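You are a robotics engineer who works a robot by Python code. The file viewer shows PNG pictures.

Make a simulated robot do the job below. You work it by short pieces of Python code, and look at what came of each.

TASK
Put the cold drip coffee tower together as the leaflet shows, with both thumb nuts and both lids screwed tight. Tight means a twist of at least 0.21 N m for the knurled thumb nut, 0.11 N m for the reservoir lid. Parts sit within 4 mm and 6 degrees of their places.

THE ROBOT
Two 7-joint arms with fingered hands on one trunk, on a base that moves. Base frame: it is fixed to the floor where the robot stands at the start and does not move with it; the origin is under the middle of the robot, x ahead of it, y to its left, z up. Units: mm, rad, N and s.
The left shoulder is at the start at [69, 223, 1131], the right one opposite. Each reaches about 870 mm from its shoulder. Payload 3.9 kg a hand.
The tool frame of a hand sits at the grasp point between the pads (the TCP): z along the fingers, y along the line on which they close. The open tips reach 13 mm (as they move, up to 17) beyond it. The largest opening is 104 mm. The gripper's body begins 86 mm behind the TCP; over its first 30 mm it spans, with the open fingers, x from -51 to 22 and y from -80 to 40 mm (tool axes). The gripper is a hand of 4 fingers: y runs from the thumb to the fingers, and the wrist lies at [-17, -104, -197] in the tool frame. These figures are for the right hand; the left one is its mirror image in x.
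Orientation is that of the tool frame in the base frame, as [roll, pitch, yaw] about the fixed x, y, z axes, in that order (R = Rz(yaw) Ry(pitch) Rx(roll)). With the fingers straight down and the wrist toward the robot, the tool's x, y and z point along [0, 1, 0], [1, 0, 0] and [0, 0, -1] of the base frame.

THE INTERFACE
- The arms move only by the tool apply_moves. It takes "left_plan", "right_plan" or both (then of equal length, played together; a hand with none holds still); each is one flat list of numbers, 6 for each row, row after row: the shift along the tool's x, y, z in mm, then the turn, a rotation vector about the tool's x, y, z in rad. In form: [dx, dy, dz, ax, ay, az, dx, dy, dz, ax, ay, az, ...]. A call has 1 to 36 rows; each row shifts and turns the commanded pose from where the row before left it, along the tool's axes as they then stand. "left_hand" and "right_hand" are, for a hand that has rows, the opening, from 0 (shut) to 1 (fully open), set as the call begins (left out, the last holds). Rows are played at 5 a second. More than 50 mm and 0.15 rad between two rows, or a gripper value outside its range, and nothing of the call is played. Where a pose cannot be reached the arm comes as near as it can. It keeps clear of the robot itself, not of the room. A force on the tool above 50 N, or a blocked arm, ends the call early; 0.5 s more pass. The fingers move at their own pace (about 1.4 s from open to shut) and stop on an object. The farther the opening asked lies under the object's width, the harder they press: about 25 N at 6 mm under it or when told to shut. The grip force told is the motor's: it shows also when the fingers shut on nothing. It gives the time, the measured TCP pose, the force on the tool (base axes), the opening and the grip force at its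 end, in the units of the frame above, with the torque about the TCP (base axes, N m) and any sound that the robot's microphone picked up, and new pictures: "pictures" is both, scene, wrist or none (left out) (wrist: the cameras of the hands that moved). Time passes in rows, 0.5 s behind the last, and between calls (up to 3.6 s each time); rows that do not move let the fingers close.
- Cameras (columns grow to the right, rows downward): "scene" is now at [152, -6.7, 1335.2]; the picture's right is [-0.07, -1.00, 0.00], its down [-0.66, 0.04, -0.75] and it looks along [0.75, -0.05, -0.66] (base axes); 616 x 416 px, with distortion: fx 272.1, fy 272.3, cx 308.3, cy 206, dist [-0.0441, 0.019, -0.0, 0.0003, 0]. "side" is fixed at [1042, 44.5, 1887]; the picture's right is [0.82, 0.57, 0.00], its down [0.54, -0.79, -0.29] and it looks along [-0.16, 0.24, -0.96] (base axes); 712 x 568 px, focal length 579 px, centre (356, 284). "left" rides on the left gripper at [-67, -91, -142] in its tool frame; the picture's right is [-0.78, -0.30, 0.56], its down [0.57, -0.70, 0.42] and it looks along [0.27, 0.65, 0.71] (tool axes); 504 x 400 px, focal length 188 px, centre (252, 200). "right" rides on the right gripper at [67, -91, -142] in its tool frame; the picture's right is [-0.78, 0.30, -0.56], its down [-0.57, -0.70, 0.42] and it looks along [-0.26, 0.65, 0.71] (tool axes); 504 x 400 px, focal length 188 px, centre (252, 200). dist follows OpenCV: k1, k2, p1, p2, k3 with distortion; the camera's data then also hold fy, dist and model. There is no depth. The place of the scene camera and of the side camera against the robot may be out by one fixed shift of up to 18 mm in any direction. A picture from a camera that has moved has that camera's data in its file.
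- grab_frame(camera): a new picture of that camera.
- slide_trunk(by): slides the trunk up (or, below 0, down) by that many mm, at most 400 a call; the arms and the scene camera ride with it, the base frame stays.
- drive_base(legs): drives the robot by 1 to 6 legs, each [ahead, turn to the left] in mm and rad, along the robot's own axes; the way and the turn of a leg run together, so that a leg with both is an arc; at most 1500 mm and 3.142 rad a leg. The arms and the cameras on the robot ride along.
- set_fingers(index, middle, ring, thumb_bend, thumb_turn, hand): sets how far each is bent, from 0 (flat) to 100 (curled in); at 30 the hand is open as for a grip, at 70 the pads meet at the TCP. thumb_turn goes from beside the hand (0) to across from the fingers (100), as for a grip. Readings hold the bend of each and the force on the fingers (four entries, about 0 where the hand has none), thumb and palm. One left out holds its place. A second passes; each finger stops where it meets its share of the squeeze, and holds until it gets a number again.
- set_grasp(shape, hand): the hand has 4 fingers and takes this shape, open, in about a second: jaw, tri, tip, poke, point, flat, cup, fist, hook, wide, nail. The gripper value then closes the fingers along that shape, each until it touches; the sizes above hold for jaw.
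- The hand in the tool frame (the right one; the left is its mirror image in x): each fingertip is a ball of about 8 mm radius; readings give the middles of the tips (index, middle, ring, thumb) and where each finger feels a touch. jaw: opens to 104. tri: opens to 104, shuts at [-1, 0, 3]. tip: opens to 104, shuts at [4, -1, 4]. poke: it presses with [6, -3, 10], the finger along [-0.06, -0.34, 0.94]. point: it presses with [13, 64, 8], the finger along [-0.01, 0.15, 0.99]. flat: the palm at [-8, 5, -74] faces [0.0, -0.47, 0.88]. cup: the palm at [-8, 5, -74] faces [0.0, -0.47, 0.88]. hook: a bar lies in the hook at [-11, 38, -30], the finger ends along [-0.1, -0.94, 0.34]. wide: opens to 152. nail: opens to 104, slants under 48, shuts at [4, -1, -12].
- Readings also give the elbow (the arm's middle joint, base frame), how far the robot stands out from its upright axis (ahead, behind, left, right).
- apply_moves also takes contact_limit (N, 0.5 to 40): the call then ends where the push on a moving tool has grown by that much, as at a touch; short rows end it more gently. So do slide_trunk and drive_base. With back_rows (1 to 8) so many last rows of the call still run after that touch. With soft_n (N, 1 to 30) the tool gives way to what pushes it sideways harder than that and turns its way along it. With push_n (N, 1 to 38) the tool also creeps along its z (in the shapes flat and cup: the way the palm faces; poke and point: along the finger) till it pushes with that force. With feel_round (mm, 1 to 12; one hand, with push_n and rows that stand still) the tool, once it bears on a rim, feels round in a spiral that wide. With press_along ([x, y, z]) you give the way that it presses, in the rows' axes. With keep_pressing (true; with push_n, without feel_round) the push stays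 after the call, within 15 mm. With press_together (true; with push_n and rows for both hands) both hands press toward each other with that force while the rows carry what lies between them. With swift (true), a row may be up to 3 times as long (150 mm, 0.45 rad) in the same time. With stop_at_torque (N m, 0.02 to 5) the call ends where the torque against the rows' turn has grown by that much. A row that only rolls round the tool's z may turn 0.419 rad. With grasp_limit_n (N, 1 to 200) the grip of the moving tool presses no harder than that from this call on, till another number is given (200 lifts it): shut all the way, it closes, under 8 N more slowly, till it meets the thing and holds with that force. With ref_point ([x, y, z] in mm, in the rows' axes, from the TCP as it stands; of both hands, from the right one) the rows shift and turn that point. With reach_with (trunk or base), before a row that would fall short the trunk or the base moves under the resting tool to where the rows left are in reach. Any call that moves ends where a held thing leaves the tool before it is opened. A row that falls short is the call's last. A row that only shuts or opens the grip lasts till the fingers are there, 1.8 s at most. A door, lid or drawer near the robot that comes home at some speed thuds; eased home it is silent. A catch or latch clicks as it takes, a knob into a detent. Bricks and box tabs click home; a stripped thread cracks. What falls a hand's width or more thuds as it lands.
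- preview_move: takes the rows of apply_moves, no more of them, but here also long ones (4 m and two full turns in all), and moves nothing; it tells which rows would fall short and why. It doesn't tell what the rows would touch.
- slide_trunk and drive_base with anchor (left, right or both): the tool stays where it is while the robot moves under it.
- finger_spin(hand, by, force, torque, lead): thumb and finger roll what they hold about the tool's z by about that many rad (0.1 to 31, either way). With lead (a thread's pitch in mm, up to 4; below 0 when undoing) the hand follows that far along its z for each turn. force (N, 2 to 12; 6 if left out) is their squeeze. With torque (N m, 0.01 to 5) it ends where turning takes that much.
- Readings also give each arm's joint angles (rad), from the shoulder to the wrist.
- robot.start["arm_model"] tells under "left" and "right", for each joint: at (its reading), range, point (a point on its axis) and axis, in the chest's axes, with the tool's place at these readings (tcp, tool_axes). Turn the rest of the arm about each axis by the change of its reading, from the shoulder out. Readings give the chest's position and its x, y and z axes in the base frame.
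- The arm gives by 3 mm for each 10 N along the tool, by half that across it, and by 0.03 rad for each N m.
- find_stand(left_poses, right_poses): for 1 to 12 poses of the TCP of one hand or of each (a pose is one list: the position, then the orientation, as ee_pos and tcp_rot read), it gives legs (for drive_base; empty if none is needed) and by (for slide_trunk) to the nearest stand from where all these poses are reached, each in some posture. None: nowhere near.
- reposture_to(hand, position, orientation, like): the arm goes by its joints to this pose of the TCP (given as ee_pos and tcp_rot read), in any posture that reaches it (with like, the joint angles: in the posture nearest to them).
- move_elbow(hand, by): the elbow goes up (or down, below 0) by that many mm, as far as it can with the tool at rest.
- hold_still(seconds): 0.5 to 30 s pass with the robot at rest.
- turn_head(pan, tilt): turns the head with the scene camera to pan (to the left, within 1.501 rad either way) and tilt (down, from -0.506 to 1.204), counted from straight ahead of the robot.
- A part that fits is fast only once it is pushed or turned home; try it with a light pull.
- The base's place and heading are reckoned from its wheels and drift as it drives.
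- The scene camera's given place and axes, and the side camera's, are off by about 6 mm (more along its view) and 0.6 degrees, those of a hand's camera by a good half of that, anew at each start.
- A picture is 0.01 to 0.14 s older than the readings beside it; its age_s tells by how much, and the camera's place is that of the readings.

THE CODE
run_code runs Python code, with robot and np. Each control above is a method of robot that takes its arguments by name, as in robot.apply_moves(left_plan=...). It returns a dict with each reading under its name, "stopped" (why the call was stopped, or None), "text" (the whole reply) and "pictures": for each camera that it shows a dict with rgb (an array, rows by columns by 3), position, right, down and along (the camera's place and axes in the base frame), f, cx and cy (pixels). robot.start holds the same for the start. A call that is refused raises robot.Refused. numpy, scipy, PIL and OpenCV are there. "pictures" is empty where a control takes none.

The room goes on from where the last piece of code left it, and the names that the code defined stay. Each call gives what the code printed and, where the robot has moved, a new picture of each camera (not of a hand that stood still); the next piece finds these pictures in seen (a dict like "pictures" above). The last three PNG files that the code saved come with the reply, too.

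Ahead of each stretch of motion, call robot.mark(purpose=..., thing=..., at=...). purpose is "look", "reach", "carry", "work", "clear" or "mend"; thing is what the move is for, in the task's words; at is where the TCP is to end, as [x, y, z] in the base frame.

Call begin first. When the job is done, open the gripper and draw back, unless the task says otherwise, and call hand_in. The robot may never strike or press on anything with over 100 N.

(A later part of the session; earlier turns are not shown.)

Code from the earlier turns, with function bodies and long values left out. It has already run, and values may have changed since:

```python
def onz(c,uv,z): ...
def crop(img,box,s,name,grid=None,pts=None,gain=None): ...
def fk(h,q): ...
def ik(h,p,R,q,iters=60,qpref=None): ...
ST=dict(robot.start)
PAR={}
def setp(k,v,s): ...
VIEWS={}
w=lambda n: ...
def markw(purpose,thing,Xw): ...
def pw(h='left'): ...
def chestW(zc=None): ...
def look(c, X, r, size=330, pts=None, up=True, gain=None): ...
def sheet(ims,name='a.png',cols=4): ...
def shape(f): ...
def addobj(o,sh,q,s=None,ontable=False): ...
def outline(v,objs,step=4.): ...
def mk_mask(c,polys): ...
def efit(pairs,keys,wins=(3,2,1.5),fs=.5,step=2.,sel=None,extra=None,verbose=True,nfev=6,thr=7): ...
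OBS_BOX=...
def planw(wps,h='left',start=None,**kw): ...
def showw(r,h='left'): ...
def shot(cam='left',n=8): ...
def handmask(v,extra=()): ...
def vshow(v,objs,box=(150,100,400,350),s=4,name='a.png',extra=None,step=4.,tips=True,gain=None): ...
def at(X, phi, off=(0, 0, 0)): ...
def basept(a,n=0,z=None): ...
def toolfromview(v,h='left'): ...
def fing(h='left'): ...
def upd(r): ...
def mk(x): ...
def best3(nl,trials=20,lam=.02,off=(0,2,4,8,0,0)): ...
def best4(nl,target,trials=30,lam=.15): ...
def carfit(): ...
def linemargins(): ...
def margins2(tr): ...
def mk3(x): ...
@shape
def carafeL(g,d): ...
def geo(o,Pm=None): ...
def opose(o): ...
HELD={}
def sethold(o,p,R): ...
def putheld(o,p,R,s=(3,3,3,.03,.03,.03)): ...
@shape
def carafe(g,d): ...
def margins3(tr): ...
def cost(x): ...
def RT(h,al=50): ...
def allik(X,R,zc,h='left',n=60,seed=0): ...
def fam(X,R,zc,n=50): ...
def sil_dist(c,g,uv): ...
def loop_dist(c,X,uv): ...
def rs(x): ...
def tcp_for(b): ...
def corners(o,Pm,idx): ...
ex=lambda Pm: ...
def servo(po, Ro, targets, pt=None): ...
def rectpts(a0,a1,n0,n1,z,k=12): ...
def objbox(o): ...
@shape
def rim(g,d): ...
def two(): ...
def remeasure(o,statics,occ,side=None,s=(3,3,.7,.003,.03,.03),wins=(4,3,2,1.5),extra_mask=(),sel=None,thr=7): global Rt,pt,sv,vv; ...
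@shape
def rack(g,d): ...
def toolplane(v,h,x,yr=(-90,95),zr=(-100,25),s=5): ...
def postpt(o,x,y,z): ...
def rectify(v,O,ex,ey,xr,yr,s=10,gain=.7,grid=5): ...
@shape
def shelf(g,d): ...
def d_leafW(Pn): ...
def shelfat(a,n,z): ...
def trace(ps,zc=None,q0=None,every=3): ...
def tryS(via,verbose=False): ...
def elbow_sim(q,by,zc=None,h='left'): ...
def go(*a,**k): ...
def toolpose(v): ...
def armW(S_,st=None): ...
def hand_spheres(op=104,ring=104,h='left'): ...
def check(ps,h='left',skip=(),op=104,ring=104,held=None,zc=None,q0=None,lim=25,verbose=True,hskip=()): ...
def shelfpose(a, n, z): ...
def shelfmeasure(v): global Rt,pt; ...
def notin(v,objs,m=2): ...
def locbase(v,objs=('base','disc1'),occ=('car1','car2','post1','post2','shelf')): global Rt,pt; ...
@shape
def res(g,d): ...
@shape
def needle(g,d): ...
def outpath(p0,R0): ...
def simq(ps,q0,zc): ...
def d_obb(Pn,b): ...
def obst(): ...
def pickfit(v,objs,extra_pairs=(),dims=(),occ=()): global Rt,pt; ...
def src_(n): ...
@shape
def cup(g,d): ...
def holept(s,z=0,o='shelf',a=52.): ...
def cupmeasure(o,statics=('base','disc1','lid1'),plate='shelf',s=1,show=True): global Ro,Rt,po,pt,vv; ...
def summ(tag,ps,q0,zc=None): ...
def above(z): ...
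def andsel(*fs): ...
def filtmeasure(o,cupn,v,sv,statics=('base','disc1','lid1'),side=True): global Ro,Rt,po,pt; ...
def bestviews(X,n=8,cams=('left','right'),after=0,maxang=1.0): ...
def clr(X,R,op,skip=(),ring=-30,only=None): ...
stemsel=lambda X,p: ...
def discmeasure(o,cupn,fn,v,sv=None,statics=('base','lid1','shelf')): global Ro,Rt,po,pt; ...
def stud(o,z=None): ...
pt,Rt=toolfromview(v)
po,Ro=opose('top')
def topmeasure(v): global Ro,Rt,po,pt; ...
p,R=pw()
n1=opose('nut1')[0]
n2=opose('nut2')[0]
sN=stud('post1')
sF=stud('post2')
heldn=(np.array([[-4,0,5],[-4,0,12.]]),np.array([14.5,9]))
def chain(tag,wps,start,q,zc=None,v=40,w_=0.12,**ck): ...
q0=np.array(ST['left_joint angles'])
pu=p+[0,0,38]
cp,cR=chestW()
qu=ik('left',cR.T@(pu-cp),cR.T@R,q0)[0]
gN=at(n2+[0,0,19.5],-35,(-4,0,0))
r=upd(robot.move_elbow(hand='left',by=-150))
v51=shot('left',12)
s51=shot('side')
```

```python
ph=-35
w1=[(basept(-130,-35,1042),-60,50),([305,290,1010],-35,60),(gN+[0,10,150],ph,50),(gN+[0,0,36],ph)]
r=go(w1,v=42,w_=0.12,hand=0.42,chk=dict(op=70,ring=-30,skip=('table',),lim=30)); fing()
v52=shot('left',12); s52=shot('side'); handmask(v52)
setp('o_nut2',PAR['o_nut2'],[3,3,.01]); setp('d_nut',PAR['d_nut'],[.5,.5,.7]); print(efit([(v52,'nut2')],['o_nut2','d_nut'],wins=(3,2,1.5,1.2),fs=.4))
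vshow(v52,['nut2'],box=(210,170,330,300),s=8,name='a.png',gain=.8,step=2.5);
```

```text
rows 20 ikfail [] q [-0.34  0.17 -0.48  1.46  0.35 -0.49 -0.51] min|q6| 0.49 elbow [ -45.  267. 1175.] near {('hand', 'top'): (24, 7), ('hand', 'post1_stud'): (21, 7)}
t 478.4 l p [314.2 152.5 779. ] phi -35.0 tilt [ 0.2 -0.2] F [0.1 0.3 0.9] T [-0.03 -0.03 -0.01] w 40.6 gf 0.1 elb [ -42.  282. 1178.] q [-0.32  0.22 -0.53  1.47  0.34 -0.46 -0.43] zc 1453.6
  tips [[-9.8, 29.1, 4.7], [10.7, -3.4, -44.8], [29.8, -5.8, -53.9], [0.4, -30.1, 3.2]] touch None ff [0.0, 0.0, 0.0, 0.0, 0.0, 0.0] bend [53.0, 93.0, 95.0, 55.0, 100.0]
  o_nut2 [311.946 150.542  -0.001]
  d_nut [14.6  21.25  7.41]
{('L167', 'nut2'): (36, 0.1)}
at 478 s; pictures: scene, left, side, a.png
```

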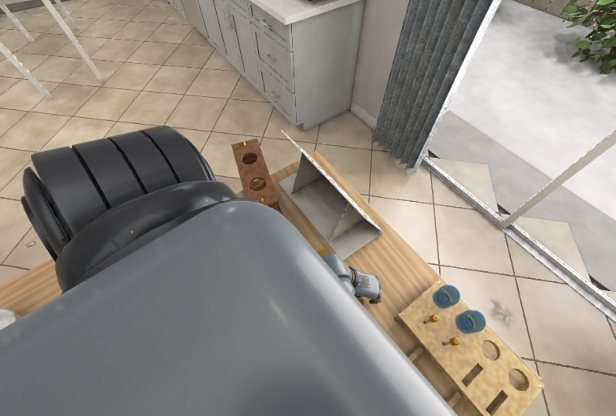

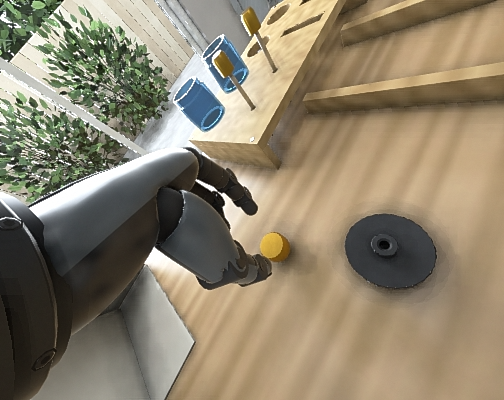

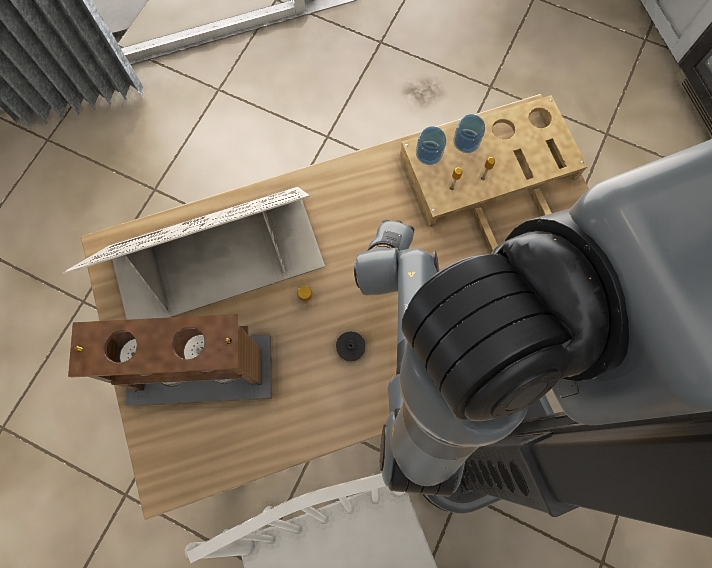

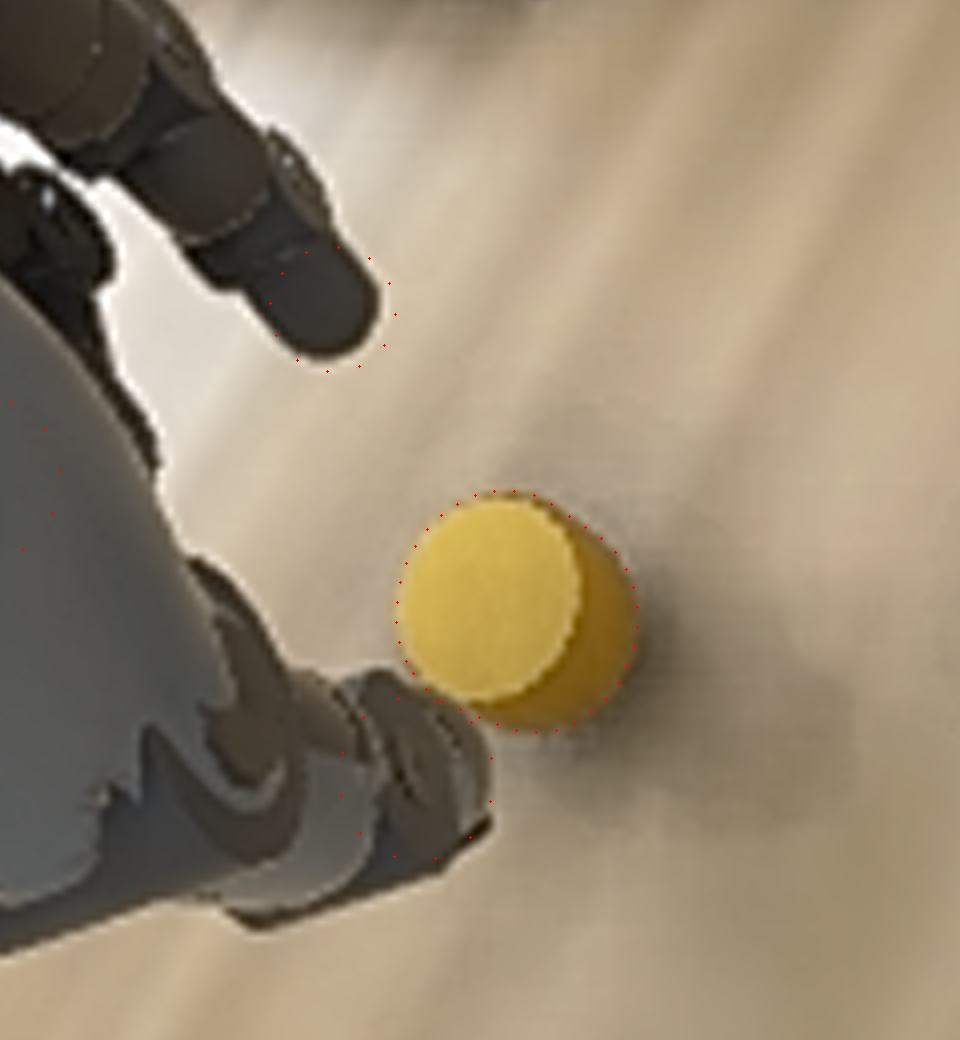

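```python
n2=opose('nut2')[0]; gN=at(n2+[0,0,19],ph,(-3.4,0.1,0))
r=go([(gN+[0,0,18],ph,5),(gN,ph)],v=9)
r=upd(robot.apply_moves(left_plan=[0.]*12,left_hand=0.15,grasp_limit_n=8)); showw(r); fing()
v53=shot('left',12); handmask(v53)
NMASK=[[(0,180),(30,200),(130,156),(180,142),(200,147),(222,208),(228,228),(238,240),(250,238),(262,246),(268,258),(266,272),(228,290),(198,284),(160,256),(74,334),(46,400),(0,400)]]
vshow(v53,['nut2'],box=(210,180,310,290),s=9,name='a.png',gain=.8,step=2.5);
```

```text
t 479.9 l p [313.1 154.  741.9] phi -34.9 tilt [-0.1  0.2] F [-0.  -0.4  0.3] T [-0.02  0.02  0.01] w 40.6 gf 0.1 elb [ -20.  277. 1170.] q [-0.24  0.2  -0.55  1.28  0.39 -0.36 -0.46] zc 1453.6
t 481.2 l p [313.2 154.  741.7] phi -34.9 tilt [-0.2  0.2] F [0.7 0.2 0.3] T [-0.04  0.   -0.01] w 26.3 gf 8.3 elb [ -20.  277. 1170.] q [-0.24  0.2  -0.55  1.28  0.39 -0.36 -0.46] zc 1453.6
  tips [[-8.7, 20.3, 4.5], [11.5, -2.6, -52.2], [29.2, -7.1, -59.7], [1.2, -19.8, 1.1]] touch [[-7.9, 14.0, 4.1], None, None, [-0.1, -13.4, 2.1]] ff [7.0, 0.0, 0.1, 0.0, 6.9, 0.0] bend [61.0, 97.0, 99.0, 60.0, 100.0]
at 481 s; pictures: scene, left, side, a.png
```

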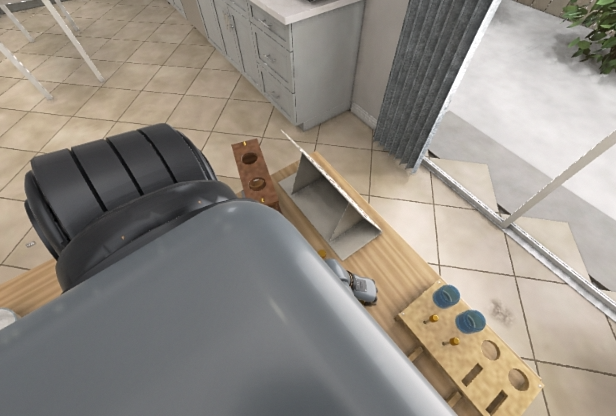

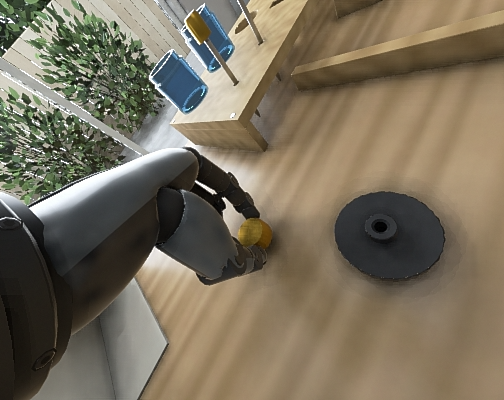

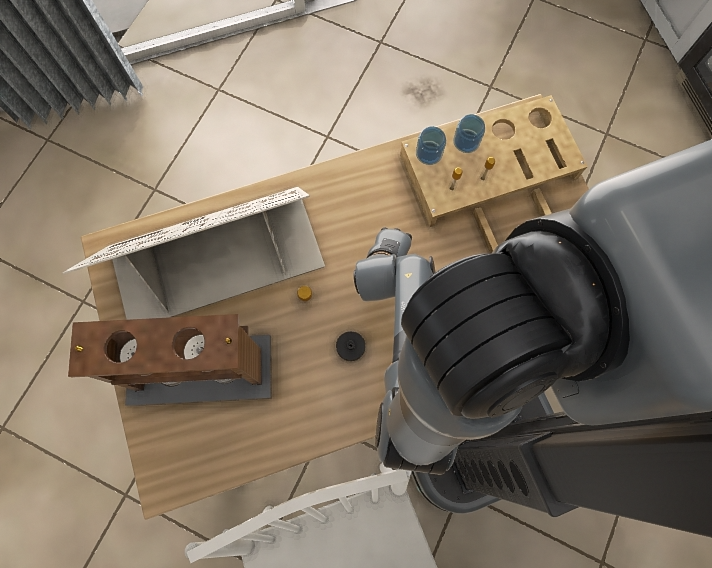

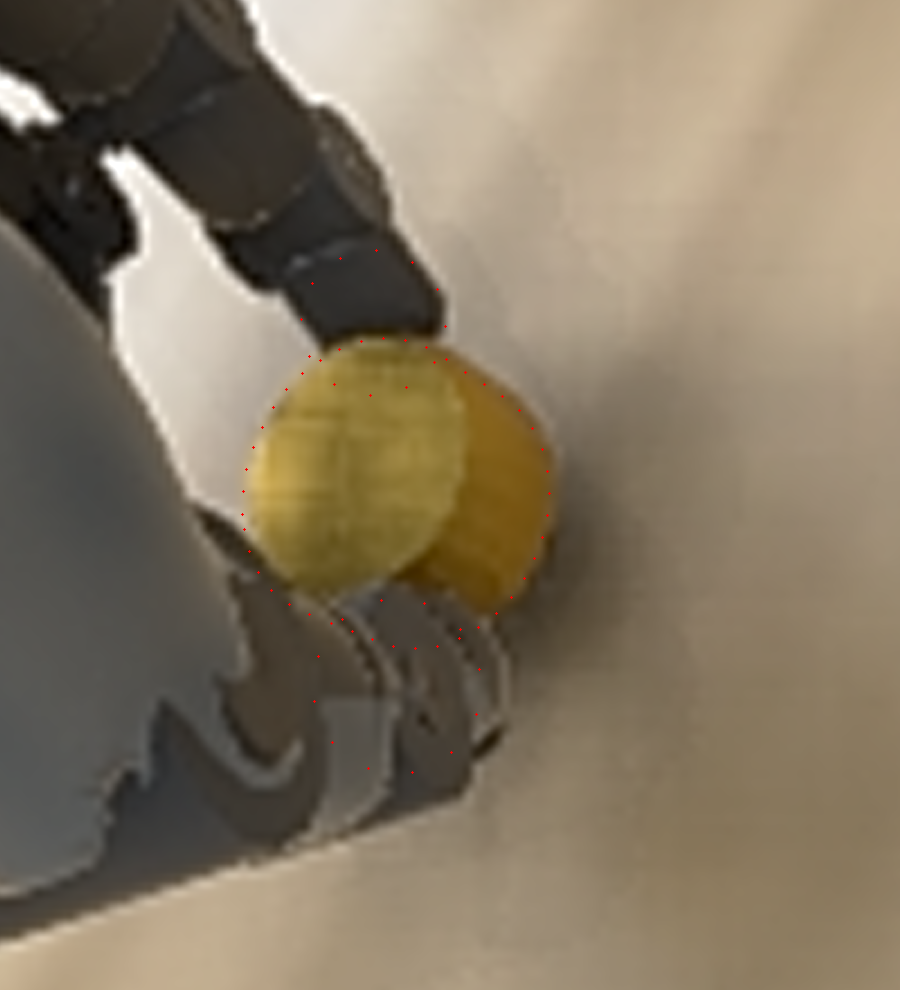

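```python
mk_mask(VIEWS[v53],[[(0,180),(30,200),(130,156),(180,142),(200,147),(222,208),(230,234),(244,245),(256,241),(266,248),(270,262),(262,272),(228,290),(198,284),(160,256),(74,334),(46,400),(0,400)],[(240,205),(244,221),(262,221),(262,205)]]); NMASK=VIEWS[v53]['mask'].copy()
setp('o_nut2',PAR['o_nut2'],[2,2,.01]); print(efit([(v53,'nut2')],['o_nut2'],wins=(2,1.5,1.2),fs=.4)); sethold('nut2',*pw()); print(HELD['nut2'][0])
setp('o_top',PAR['o_top'],[2,2,.3,.01]); print(efit([(s52,'top')],['o_top'],wins=(2,1.5,1.2),fs=.4))
ims=[look(s52,stud(o,15),22,size=400,gain=.8,pts=[outline(s52,['top'],2)[0],np.array([stud(o),stud(o,9)])]) for o in('post1','post2')]; sheet(ims)
sF=stud('post2'); print(sF,opose('top')[0]+opose('top')[1]@[114,0,0])
p,R=pw(); phS_=-30; tF=at(sF,phS_,(-3.8,0,0))
w2=[(p+[0,10,130],R,50),([315,290,1000],-18,60),(basept(-100,-90,1050),-18,60),(tF+[0,0,42],phS_,12),(tF+[0,0,27],phS_)]
heldn=(np.array([[-4,0,5],[-4,0,12.]]),np.array([14.5,9]))
q=go(w2,v=32,w_=0.11,chk=dict(op=30,ring=-30,held=heldn,skip=('nut2','table'),lim=30),dry=True)
```

```text
o_nut2 [311.608 149.7    -0.001]
{('L169', 'nut2'): (25, 0.11)}
[-4.451  1.275 19.653]
  o_top [ 231.792  593.255 1002.554    1.294]
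{('S168', 'top'): (441, 0.36)}
[ 261.894  701.934 1014.128] [ 262.924  702.922 1002.554]
rows 25 ikfail [] q [-0.27  1.03  0.45  1.13  1.68 -1.32 -1.37] min|q6| 0.41 elbow [ -15.  490. 1318.] near {('held', 'top'): (18, 24), ('held', 'post2_stud'): (6, 24), ('hand', 'top'): (28, 24), ('hand', 'post2_stud'): (23, 24), ('held', 'post2'): (27, 24)}
at 481 s; pictures: scene, side, a.png
```

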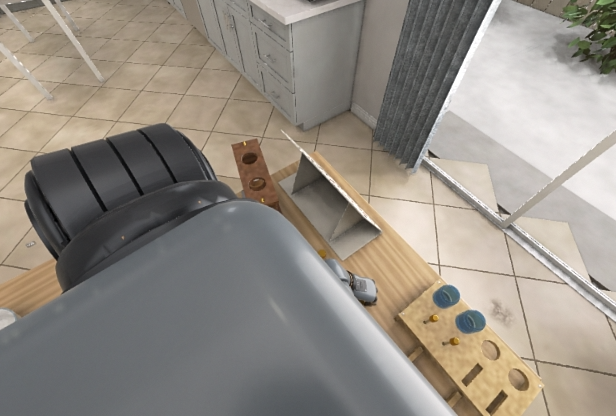

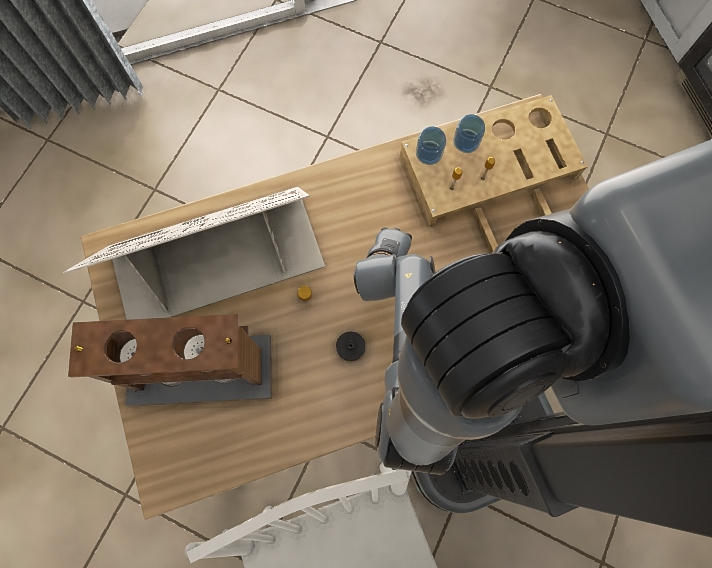

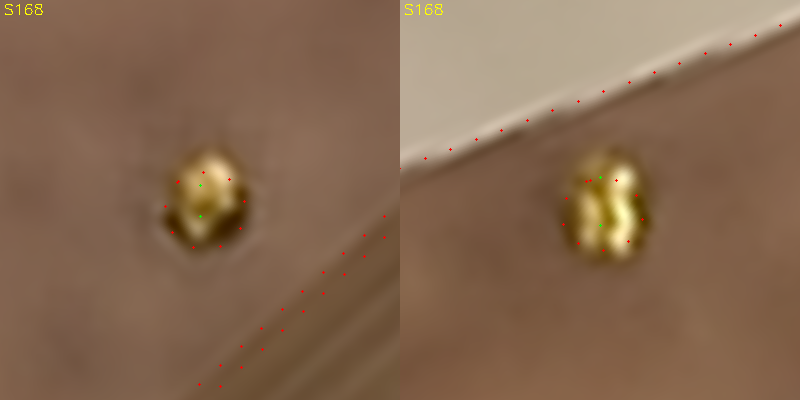

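```python
sF=np.array([262.5,702.3,1014.1]); tF=at(sF,phS_,(-4.2,0.6,0))
w2[-2]=(tF+[0,0,42],phS_,12); w2[-1]=(tF+[0,0,27],phS_)
markw('carry','thumb nut',tF+[0,0,17])
r=go(w2,v=32,w_=0.11); fing()
v54=shot('left',12); s54=shot('side'); handmask(v54); putheld('nut2',*pw())
a=vshow(v54,['nut2','post2','top'],box=(220,195,310,285),s=9,name=None,gain=.8,step=3,tips=False); b=crop(VIEWS[v54],(220,195,310,285),9,None,gain=.8); sheet([a,b])
crop(VIEWS[s54],(30,310,130,390),10,'b.png',gain=.8);
```

```text
t 486.7 l p [ 265.7  706.7 1040.4] phi -30.2 tilt [ 0.  -0.1] F [-0.6  0.3 -0.5] T [-0.03 -0.02  0.  ] w 26.1 gf 8.1 elb [  -9.  490. 1316.] q [-0.25  1.03  0.46  1.11  1.67 -1.33 -1.38] zc 1453.6
  tips [[-8.7, 20.3, 4.5], [10.8, -1.6, -58.3], [29.4, -4.6, -64.3], [-0.6, -20.5, 3.0]] touch [[-8.2, 14.0, 4.1], None, None, [-0.7, -13.9, 3.2]] ff [6.8, 0.1, 0.1, 0.0, 6.9, 0.1] bend [61.0, 100.0, 100.0, 60.0, 100.0]
at 487 s; pictures: scene, left, side, a.png, b.png
```

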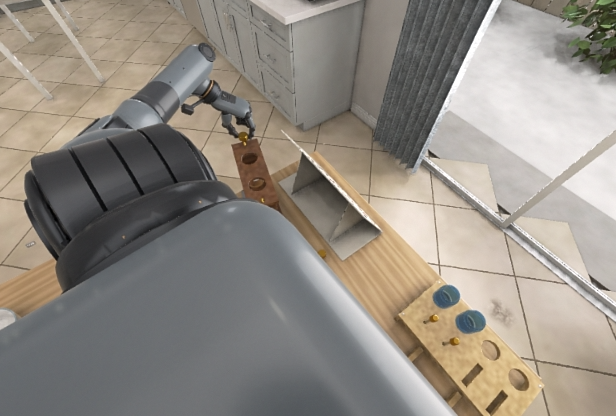

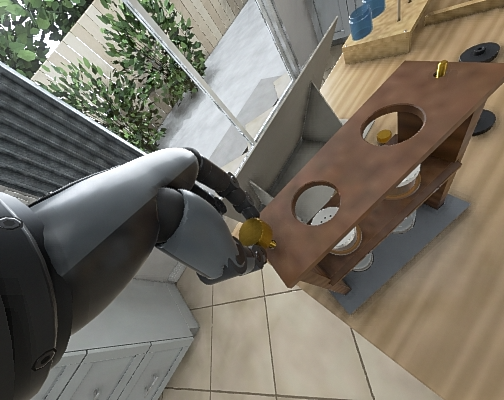

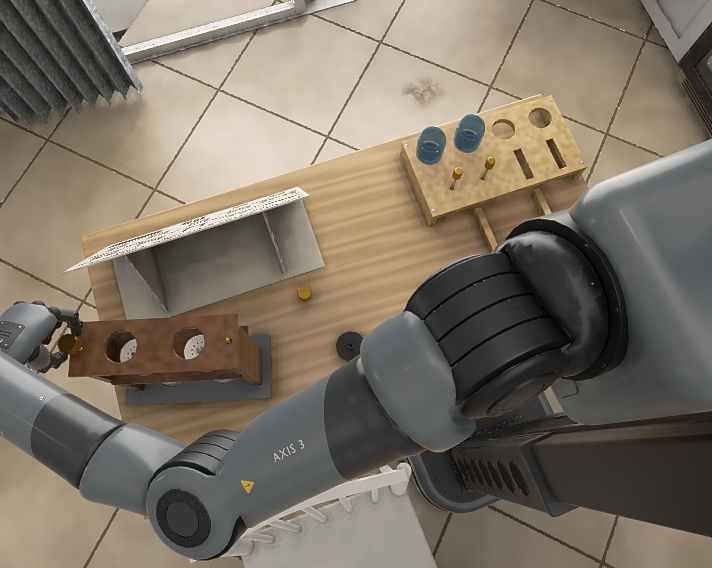

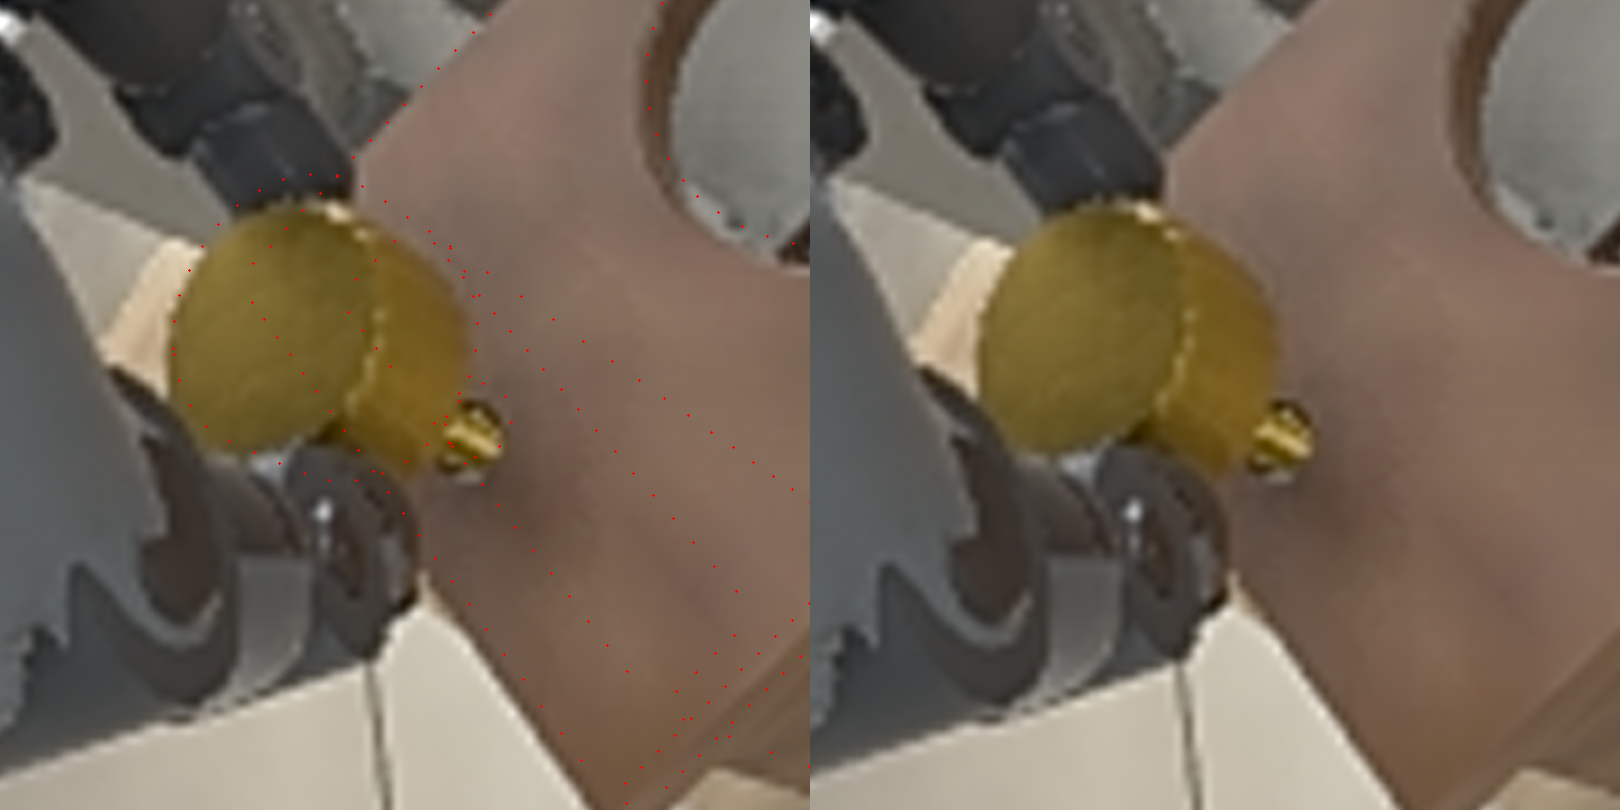

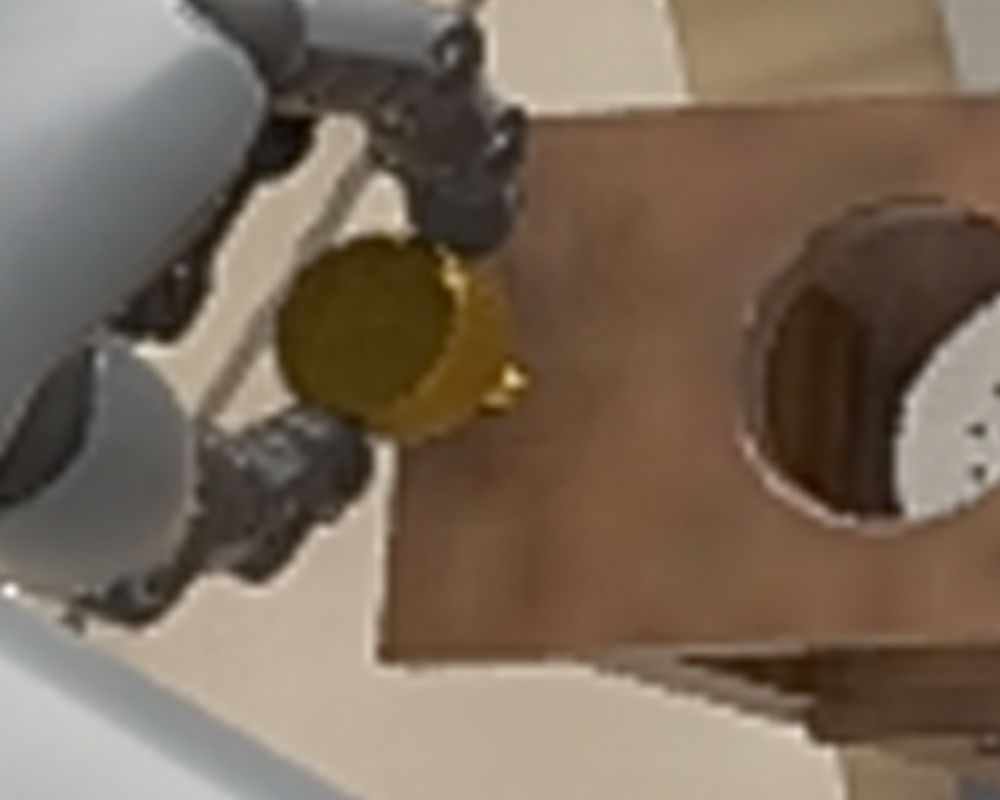

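```python
@shape
def nut(g,d): r,H,h0=d[:3]; t=g.circ(r-1.0,H); g.part(t,g.circ(r,H-1.0),g.circ(r,h0+1.0),g.circ(r-1,h0))
@shape
def studs(g,d): g.part(g.circ(d[0],0),g.circ(d[0],d[1]-.6),g.circ(d[0]-.6,d[1]))
setp('d_studs',[2.95,11.6],[.05,.2]); setp('d_nut',[14.9,21.3,7.3],[.3,.3,.5])
addobj('sF','studs',[262.5,702.3,1002.5],s=[1.5,1.5,.1]); addobj('sN','studs',[200.5,483.6,1002.5],s=[1.5,1.5,.1])
def nutmeasure(o,sn,v,sv=None,sz=.3):
    global po,Ro,pt,Rt
    putheld(o,*pw()); setp('v_'+v,[1.0,-.4,-.2,-.001,.002,-.003],[1,1,1,.003,.003,.003]); setp('o_top',PAR['o_top'],[1.5,1.5,.2,.006])
    occ=notin(v,['top','post1','post2','shelf','car1','car2',o]); oc=notin(v,[o],m=3)
    print(efit([(v,s_) for s_ in('base','top','lid1','lid2','rack')],['v_'+v,'o_top'],wins=(3,2,1.5),fs=.4,sel={'base':occ,'lid1':occ,'lid2':occ,'top':oc}),PAR['v_'+v]); pt,Rt=toolfromview(v); print('view-reading',(pt-pw()[0]).round(2))
    VIEWS[v]['mask']=NMASK; putheld(o,pt,Rt,s=(2,2,sz,.003,.03,.03))
    print(efit([(v,o)],['o_'+o],wins=(2.5,1.5,1.2),fs=.4)); po,Ro=opose(o); print('nut',po.round(2),Ro[:,2].round(3),'in hand',(Rt.T@(po-pt)).round(2))
HELD['nut2']=(np.array([-3.9,-0.2,19.7]),HELD['nut2'][1])
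nutmeasure('nut2','sF',v54)
c=w(v54); uv=np.array([220+471/9,195+439/9]); print('hole centre',onz(c,uv,1002.5),opose('top')[0]+opose('top')[1]@[114,0,0])
a=vshow(v54,['nut2','sF','top'],box=(232,208,287,263),s=14,name=None,gain=.8,step=2,tips=False); b=vshow(s54,['nut2','sF','top'],box=(50,325,95,370),s=770/45,name=None,gain=.8,step=2,tips=False); sheet([a,b[:770,:770]])
```

```text
o_top [ 232.437  594.809 1002.571    1.294]
{('L170', 'base'): (181, 0.25), ('L170', 'top'): (611, 0.2), ('L170', 'lid1'): (17, 0.06), ('L170', 'lid2'): (20, 0.29), ('L170', 'rack'): (109, 0.56)} [ 3.367 -0.409 -2.729 -0.006  0.004 -0.003]
view-reading [ 1.9  -0.14 -3.08]
  o_nut2 [ 266.763  703.349 1017.754    0.       0.004   -0.033]
{('L170', 'nut2'): (28, 0.17)}
nut [ 266.76  703.35 1017.75] [-0.033  0.005  0.999] in hand [-3.08  0.93 19.59]
hole centre [ 263.04   703.205 1002.5  ] [ 263.541  704.484 1002.571]
at 487 s; pictures: a.png
```

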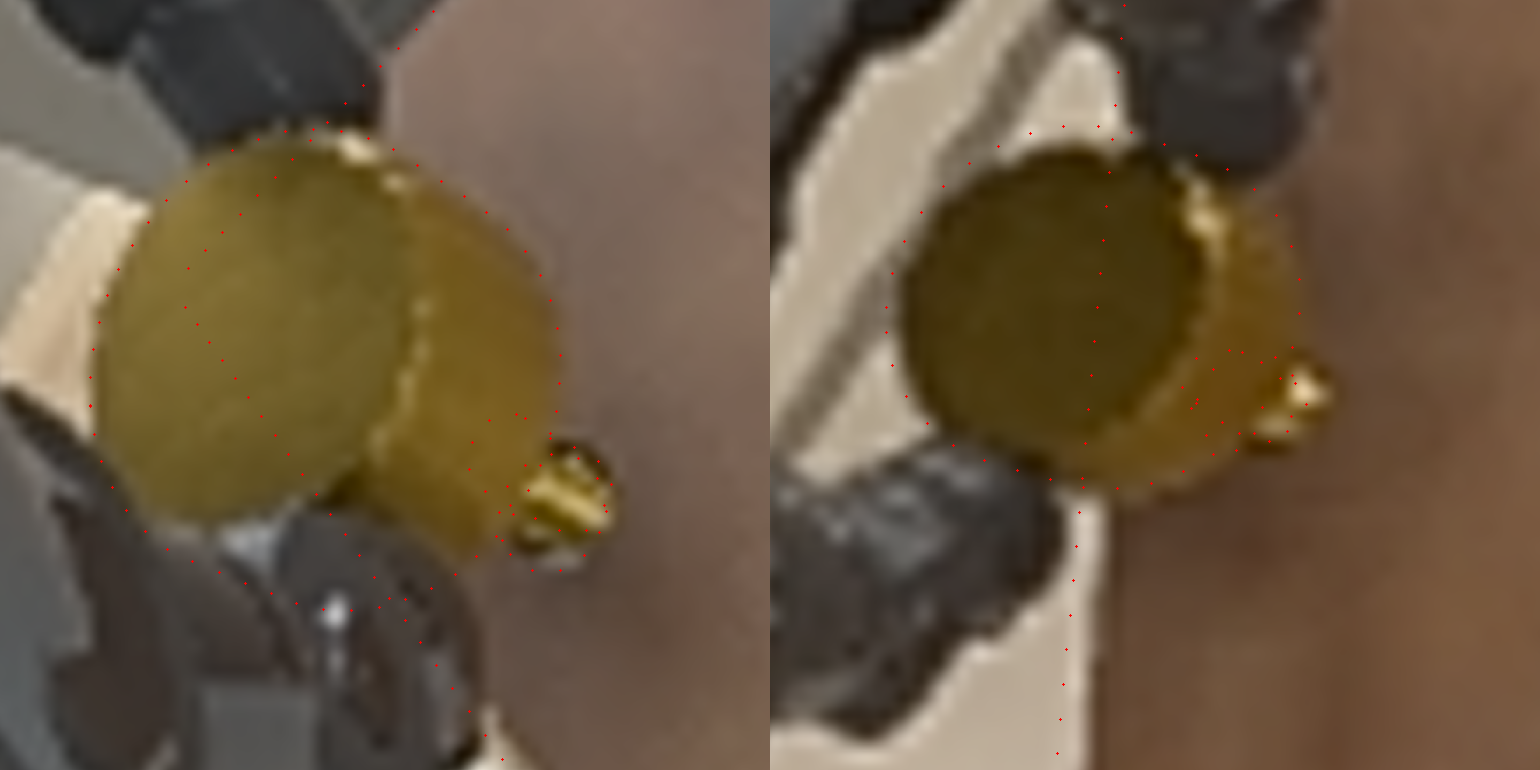

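```python
def nut2view(o,v,sv,smask,sgn,tilt=.015):
    global po,Ro,pt,Rt
    setp('o_top',[231.8,593.5,1002.5,1.294],[1,1,.1,.004]); putheld(o,*pw(),s=(3,3,2,.003,tilt,tilt))
    setp('v_'+v,[1.0,-.4,-.2,-.001,.002,-.003],[1,1,1,.003,.003,.003]); setp('v_'+sv,np.zeros(6),[1,1,.5,.0003,.0003,.0003]); mk_mask(VIEWS[sv],smask); VIEWS[v]['mask']=NMASK
    near=lambda X,p:np.linalg.norm(X[:,:2]-holept(sgn,o='top',a=114)[:2],axis=1)<130
    sel={(v,'top'):andsel(notin(v,[o],m=3)),(sv,'top'):andsel(notin(sv,[o],m=1.5),near),'base':notin(v,['top','post1','post2','shelf','car1','car2',o])}
    efit([(v,'top'),(v,'base'),(sv,'top')],['v_'+v,'v_'+sv],wins=(3,2,1.5),fs=.4,sel=sel,verbose=False); pt,Rt=toolfromview(v); print('view-reading',(pt-pw()[0]).round(2),PAR['v_'+v],PAR['v_'+sv])
    putheld(o,pt,Rt,s=(3,3,2,.003,tilt,tilt))
    print(efit([(v,o),(sv,o)],['o_'+o],wins=(2.5,1.5,1.2),fs=.4,verbose=2)); po,Ro=opose(o); h_=holept(sgn,o='top',a=114); print('nut',po.round(2),Ro[:,2].round(3),'in hand',(Rt.T@(po-pt)).round(2),'- hole',(po-h_).round(2))
smask=[[(0,280),(0,400),(60,375),(68,355),(64,349),(57,349),(55,340),(60,332),(70,332),(76,337),(83,335),(85,320),(60,280)]]
nut2view('nut2',v54,s54,smask,1)
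c=w(v54); print('hole centre',onz(c,uv,1002.5),holept(1,o='top',a=114))
a=vshow(v54,['nut2','sF','top'],box=(232,208,287,263),s=14,name=None,gain=.8,step=2,tips=False); b=vshow(s54,['nut2','sF','top'],box=(50,325,95,370),s=770/45,name=None,gain=.8,step=2,tips=False); sheet([a,b[:770,:770]])
```

```text
view-reading [ 1.34 -1.35 -3.23] [ 2.692 -1.422 -2.951 -0.007  0.003 -0.003] [ 0.236  0.701 -0.41   0.     0.     0.   ]
  o_nut2 [ 264.09   702.29  1019.918   -0.      -0.004   -0.002] +- [0.372 0.231 0.439 0.003 0.015 0.013]
{('L170', 'nut2'): (26, 0.18), ('S171', 'nut2'): (24, 0.23)}
nut [ 264.09  702.29 1019.92] [-0.002  0.013  1.   ] in hand [-4.03 -0.98 17.28] - hole [ 1.14 -0.87 17.42]
hole centre [ 262.404  701.961 1002.5  ] [ 262.953  703.161 1002.5  ]
at 487 s; pictures: a.png
```

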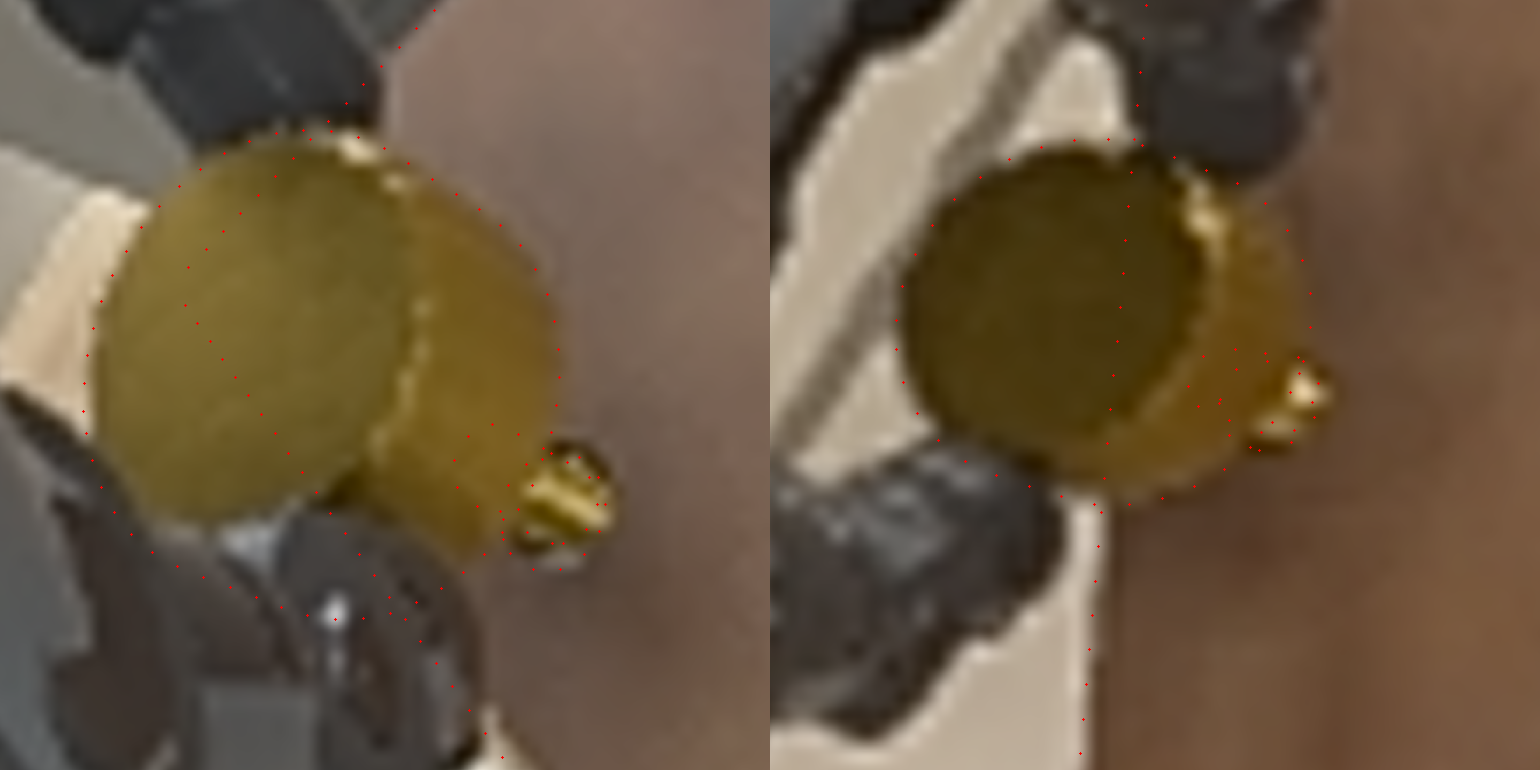

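```python
setp('o_sF',[261.9,701.9,1002.5],[1,1,.1])
p,R=pw(); d=np.array([-2.1,-0.4,0])
rows1,ps1=planw([(p+d+[0,0,-2.5],R)],n=2,ease=False); rows2,ps2=planw([(p+d+[0,0,-16.5],R)],v=2,start=ps1[-1],ease=False)
r=upd(robot.apply_moves(left_plan=rows1+rows2,contact_limit=2.2)); showw(r); fing()
v55=shot('left',12); s55=shot('side')
a=crop(VIEWS[v55],(232,208,287,263),14,None,gain=.8); b=crop(VIEWS[s55],(50,325,95,370),770/45,None,gain=.8); sheet([a,b[:770,:770]])
```

```text
t 489.3 l p [ 263.6  706.2 1025.4] phi -30.2 tilt [0.1 0. ] F [-0.1  0.3 -0.7] T [-0.05  0.02 -0.03] w 26.2 gf 8.2 elb [  -6.  485. 1309.] q [-0.23  1.01  0.44  1.07  1.66 -1.32 -1.42] zc 1453.6
   > stopped in row 9 (left hand): the force on the tool changed by as much as was asked; the commanded pose now lies on the row's line, as far along as the tool got
  tips [[-9.1, 19.2, 4.2], [10.8, -1.6, -58.3], [29.4, -4.6, -64.3], [-0.5, -20.9, 3.1]] touch [[-7.4, 14.1, 3.8], None, None, [-1.2, -14.0, 3.3]] ff [7.3, 0.0, 0.0, 0.1, 7.4, 0.0] bend [61.0, 100.0, 100.0, 60.0, 100.0]
at 489 s; pictures: scene, left, side, a.png
```

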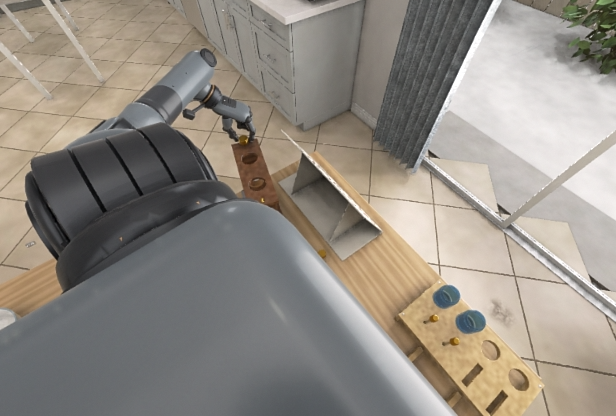

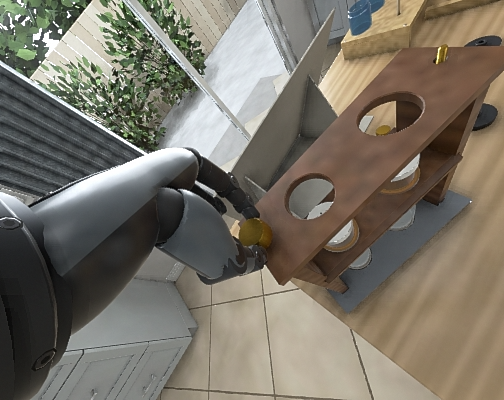

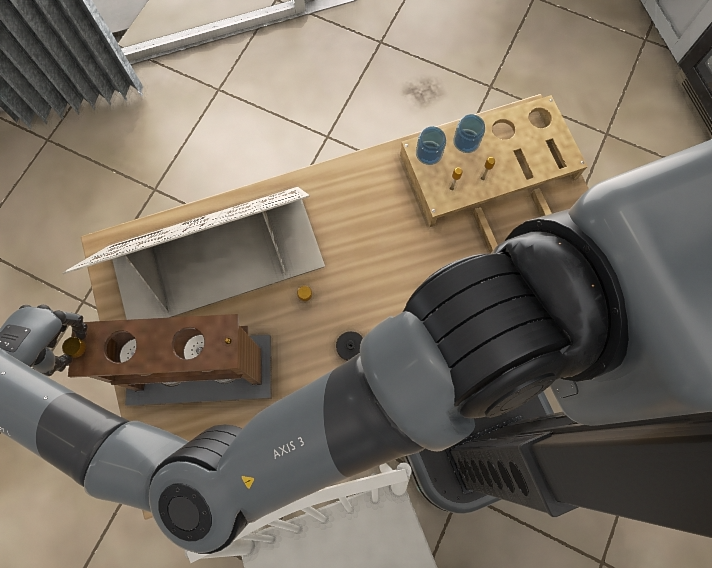

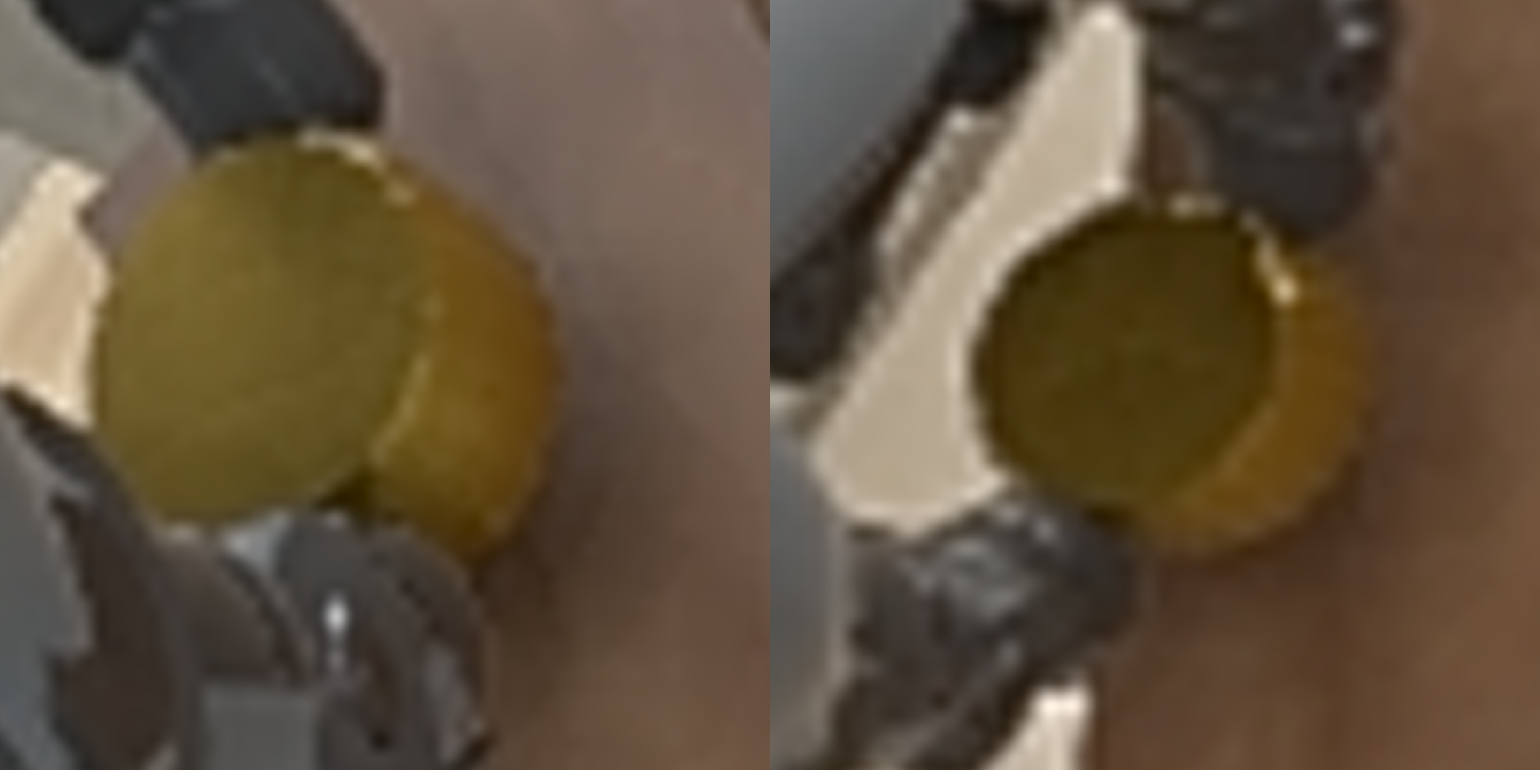

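```python
markw('work','thumb nut',pw()[0]+[0,0,-3])
r=upd(robot.finger_spin(hand='left',by=22,force=7,torque=0.28,lead=1.0)); showw(r); fing(); print(r['stopped'])
v56=shot('left',12); s56=shot('side')
a=crop(VIEWS[v56],(232,208,287,263),14,None,gain=.8); b=crop(VIEWS[s56],(50,325,95,370),770/45,None,gain=.8); sheet([a,b[:770,:770]])
```

```text
t 516.4 l p [ 263.8  706.  1026.5] phi 144.3 tilt [-0.1 -0.1] F [ 0.8 -0.2  0.1] T [0.01 0.01 0.03] w 12.0 gf 12.3 elb [ 111.  373. 1206.] q [ 0.2   0.43  0.61  1.18 -0.4  -1.75  1.77] zc 1453.6
   > fingers rolled: 0.977
   > strokes: 2
   > stopped: the grip shut on nothing
  tips [[-7.0, 2.8, 0.8], [11.6, -2.1, -57.3], [29.4, -4.6, -64.3], [-0.4, -8.4, -0.7]] touch None ff [0.0, 0.1, 0.0, 0.0, 0.0, 0.1] bend [72.0, 100.0, 100.0, 66.0, 100.0]
the grip shut on nothing
at 517 s; pictures: scene, left, side, a.png
```

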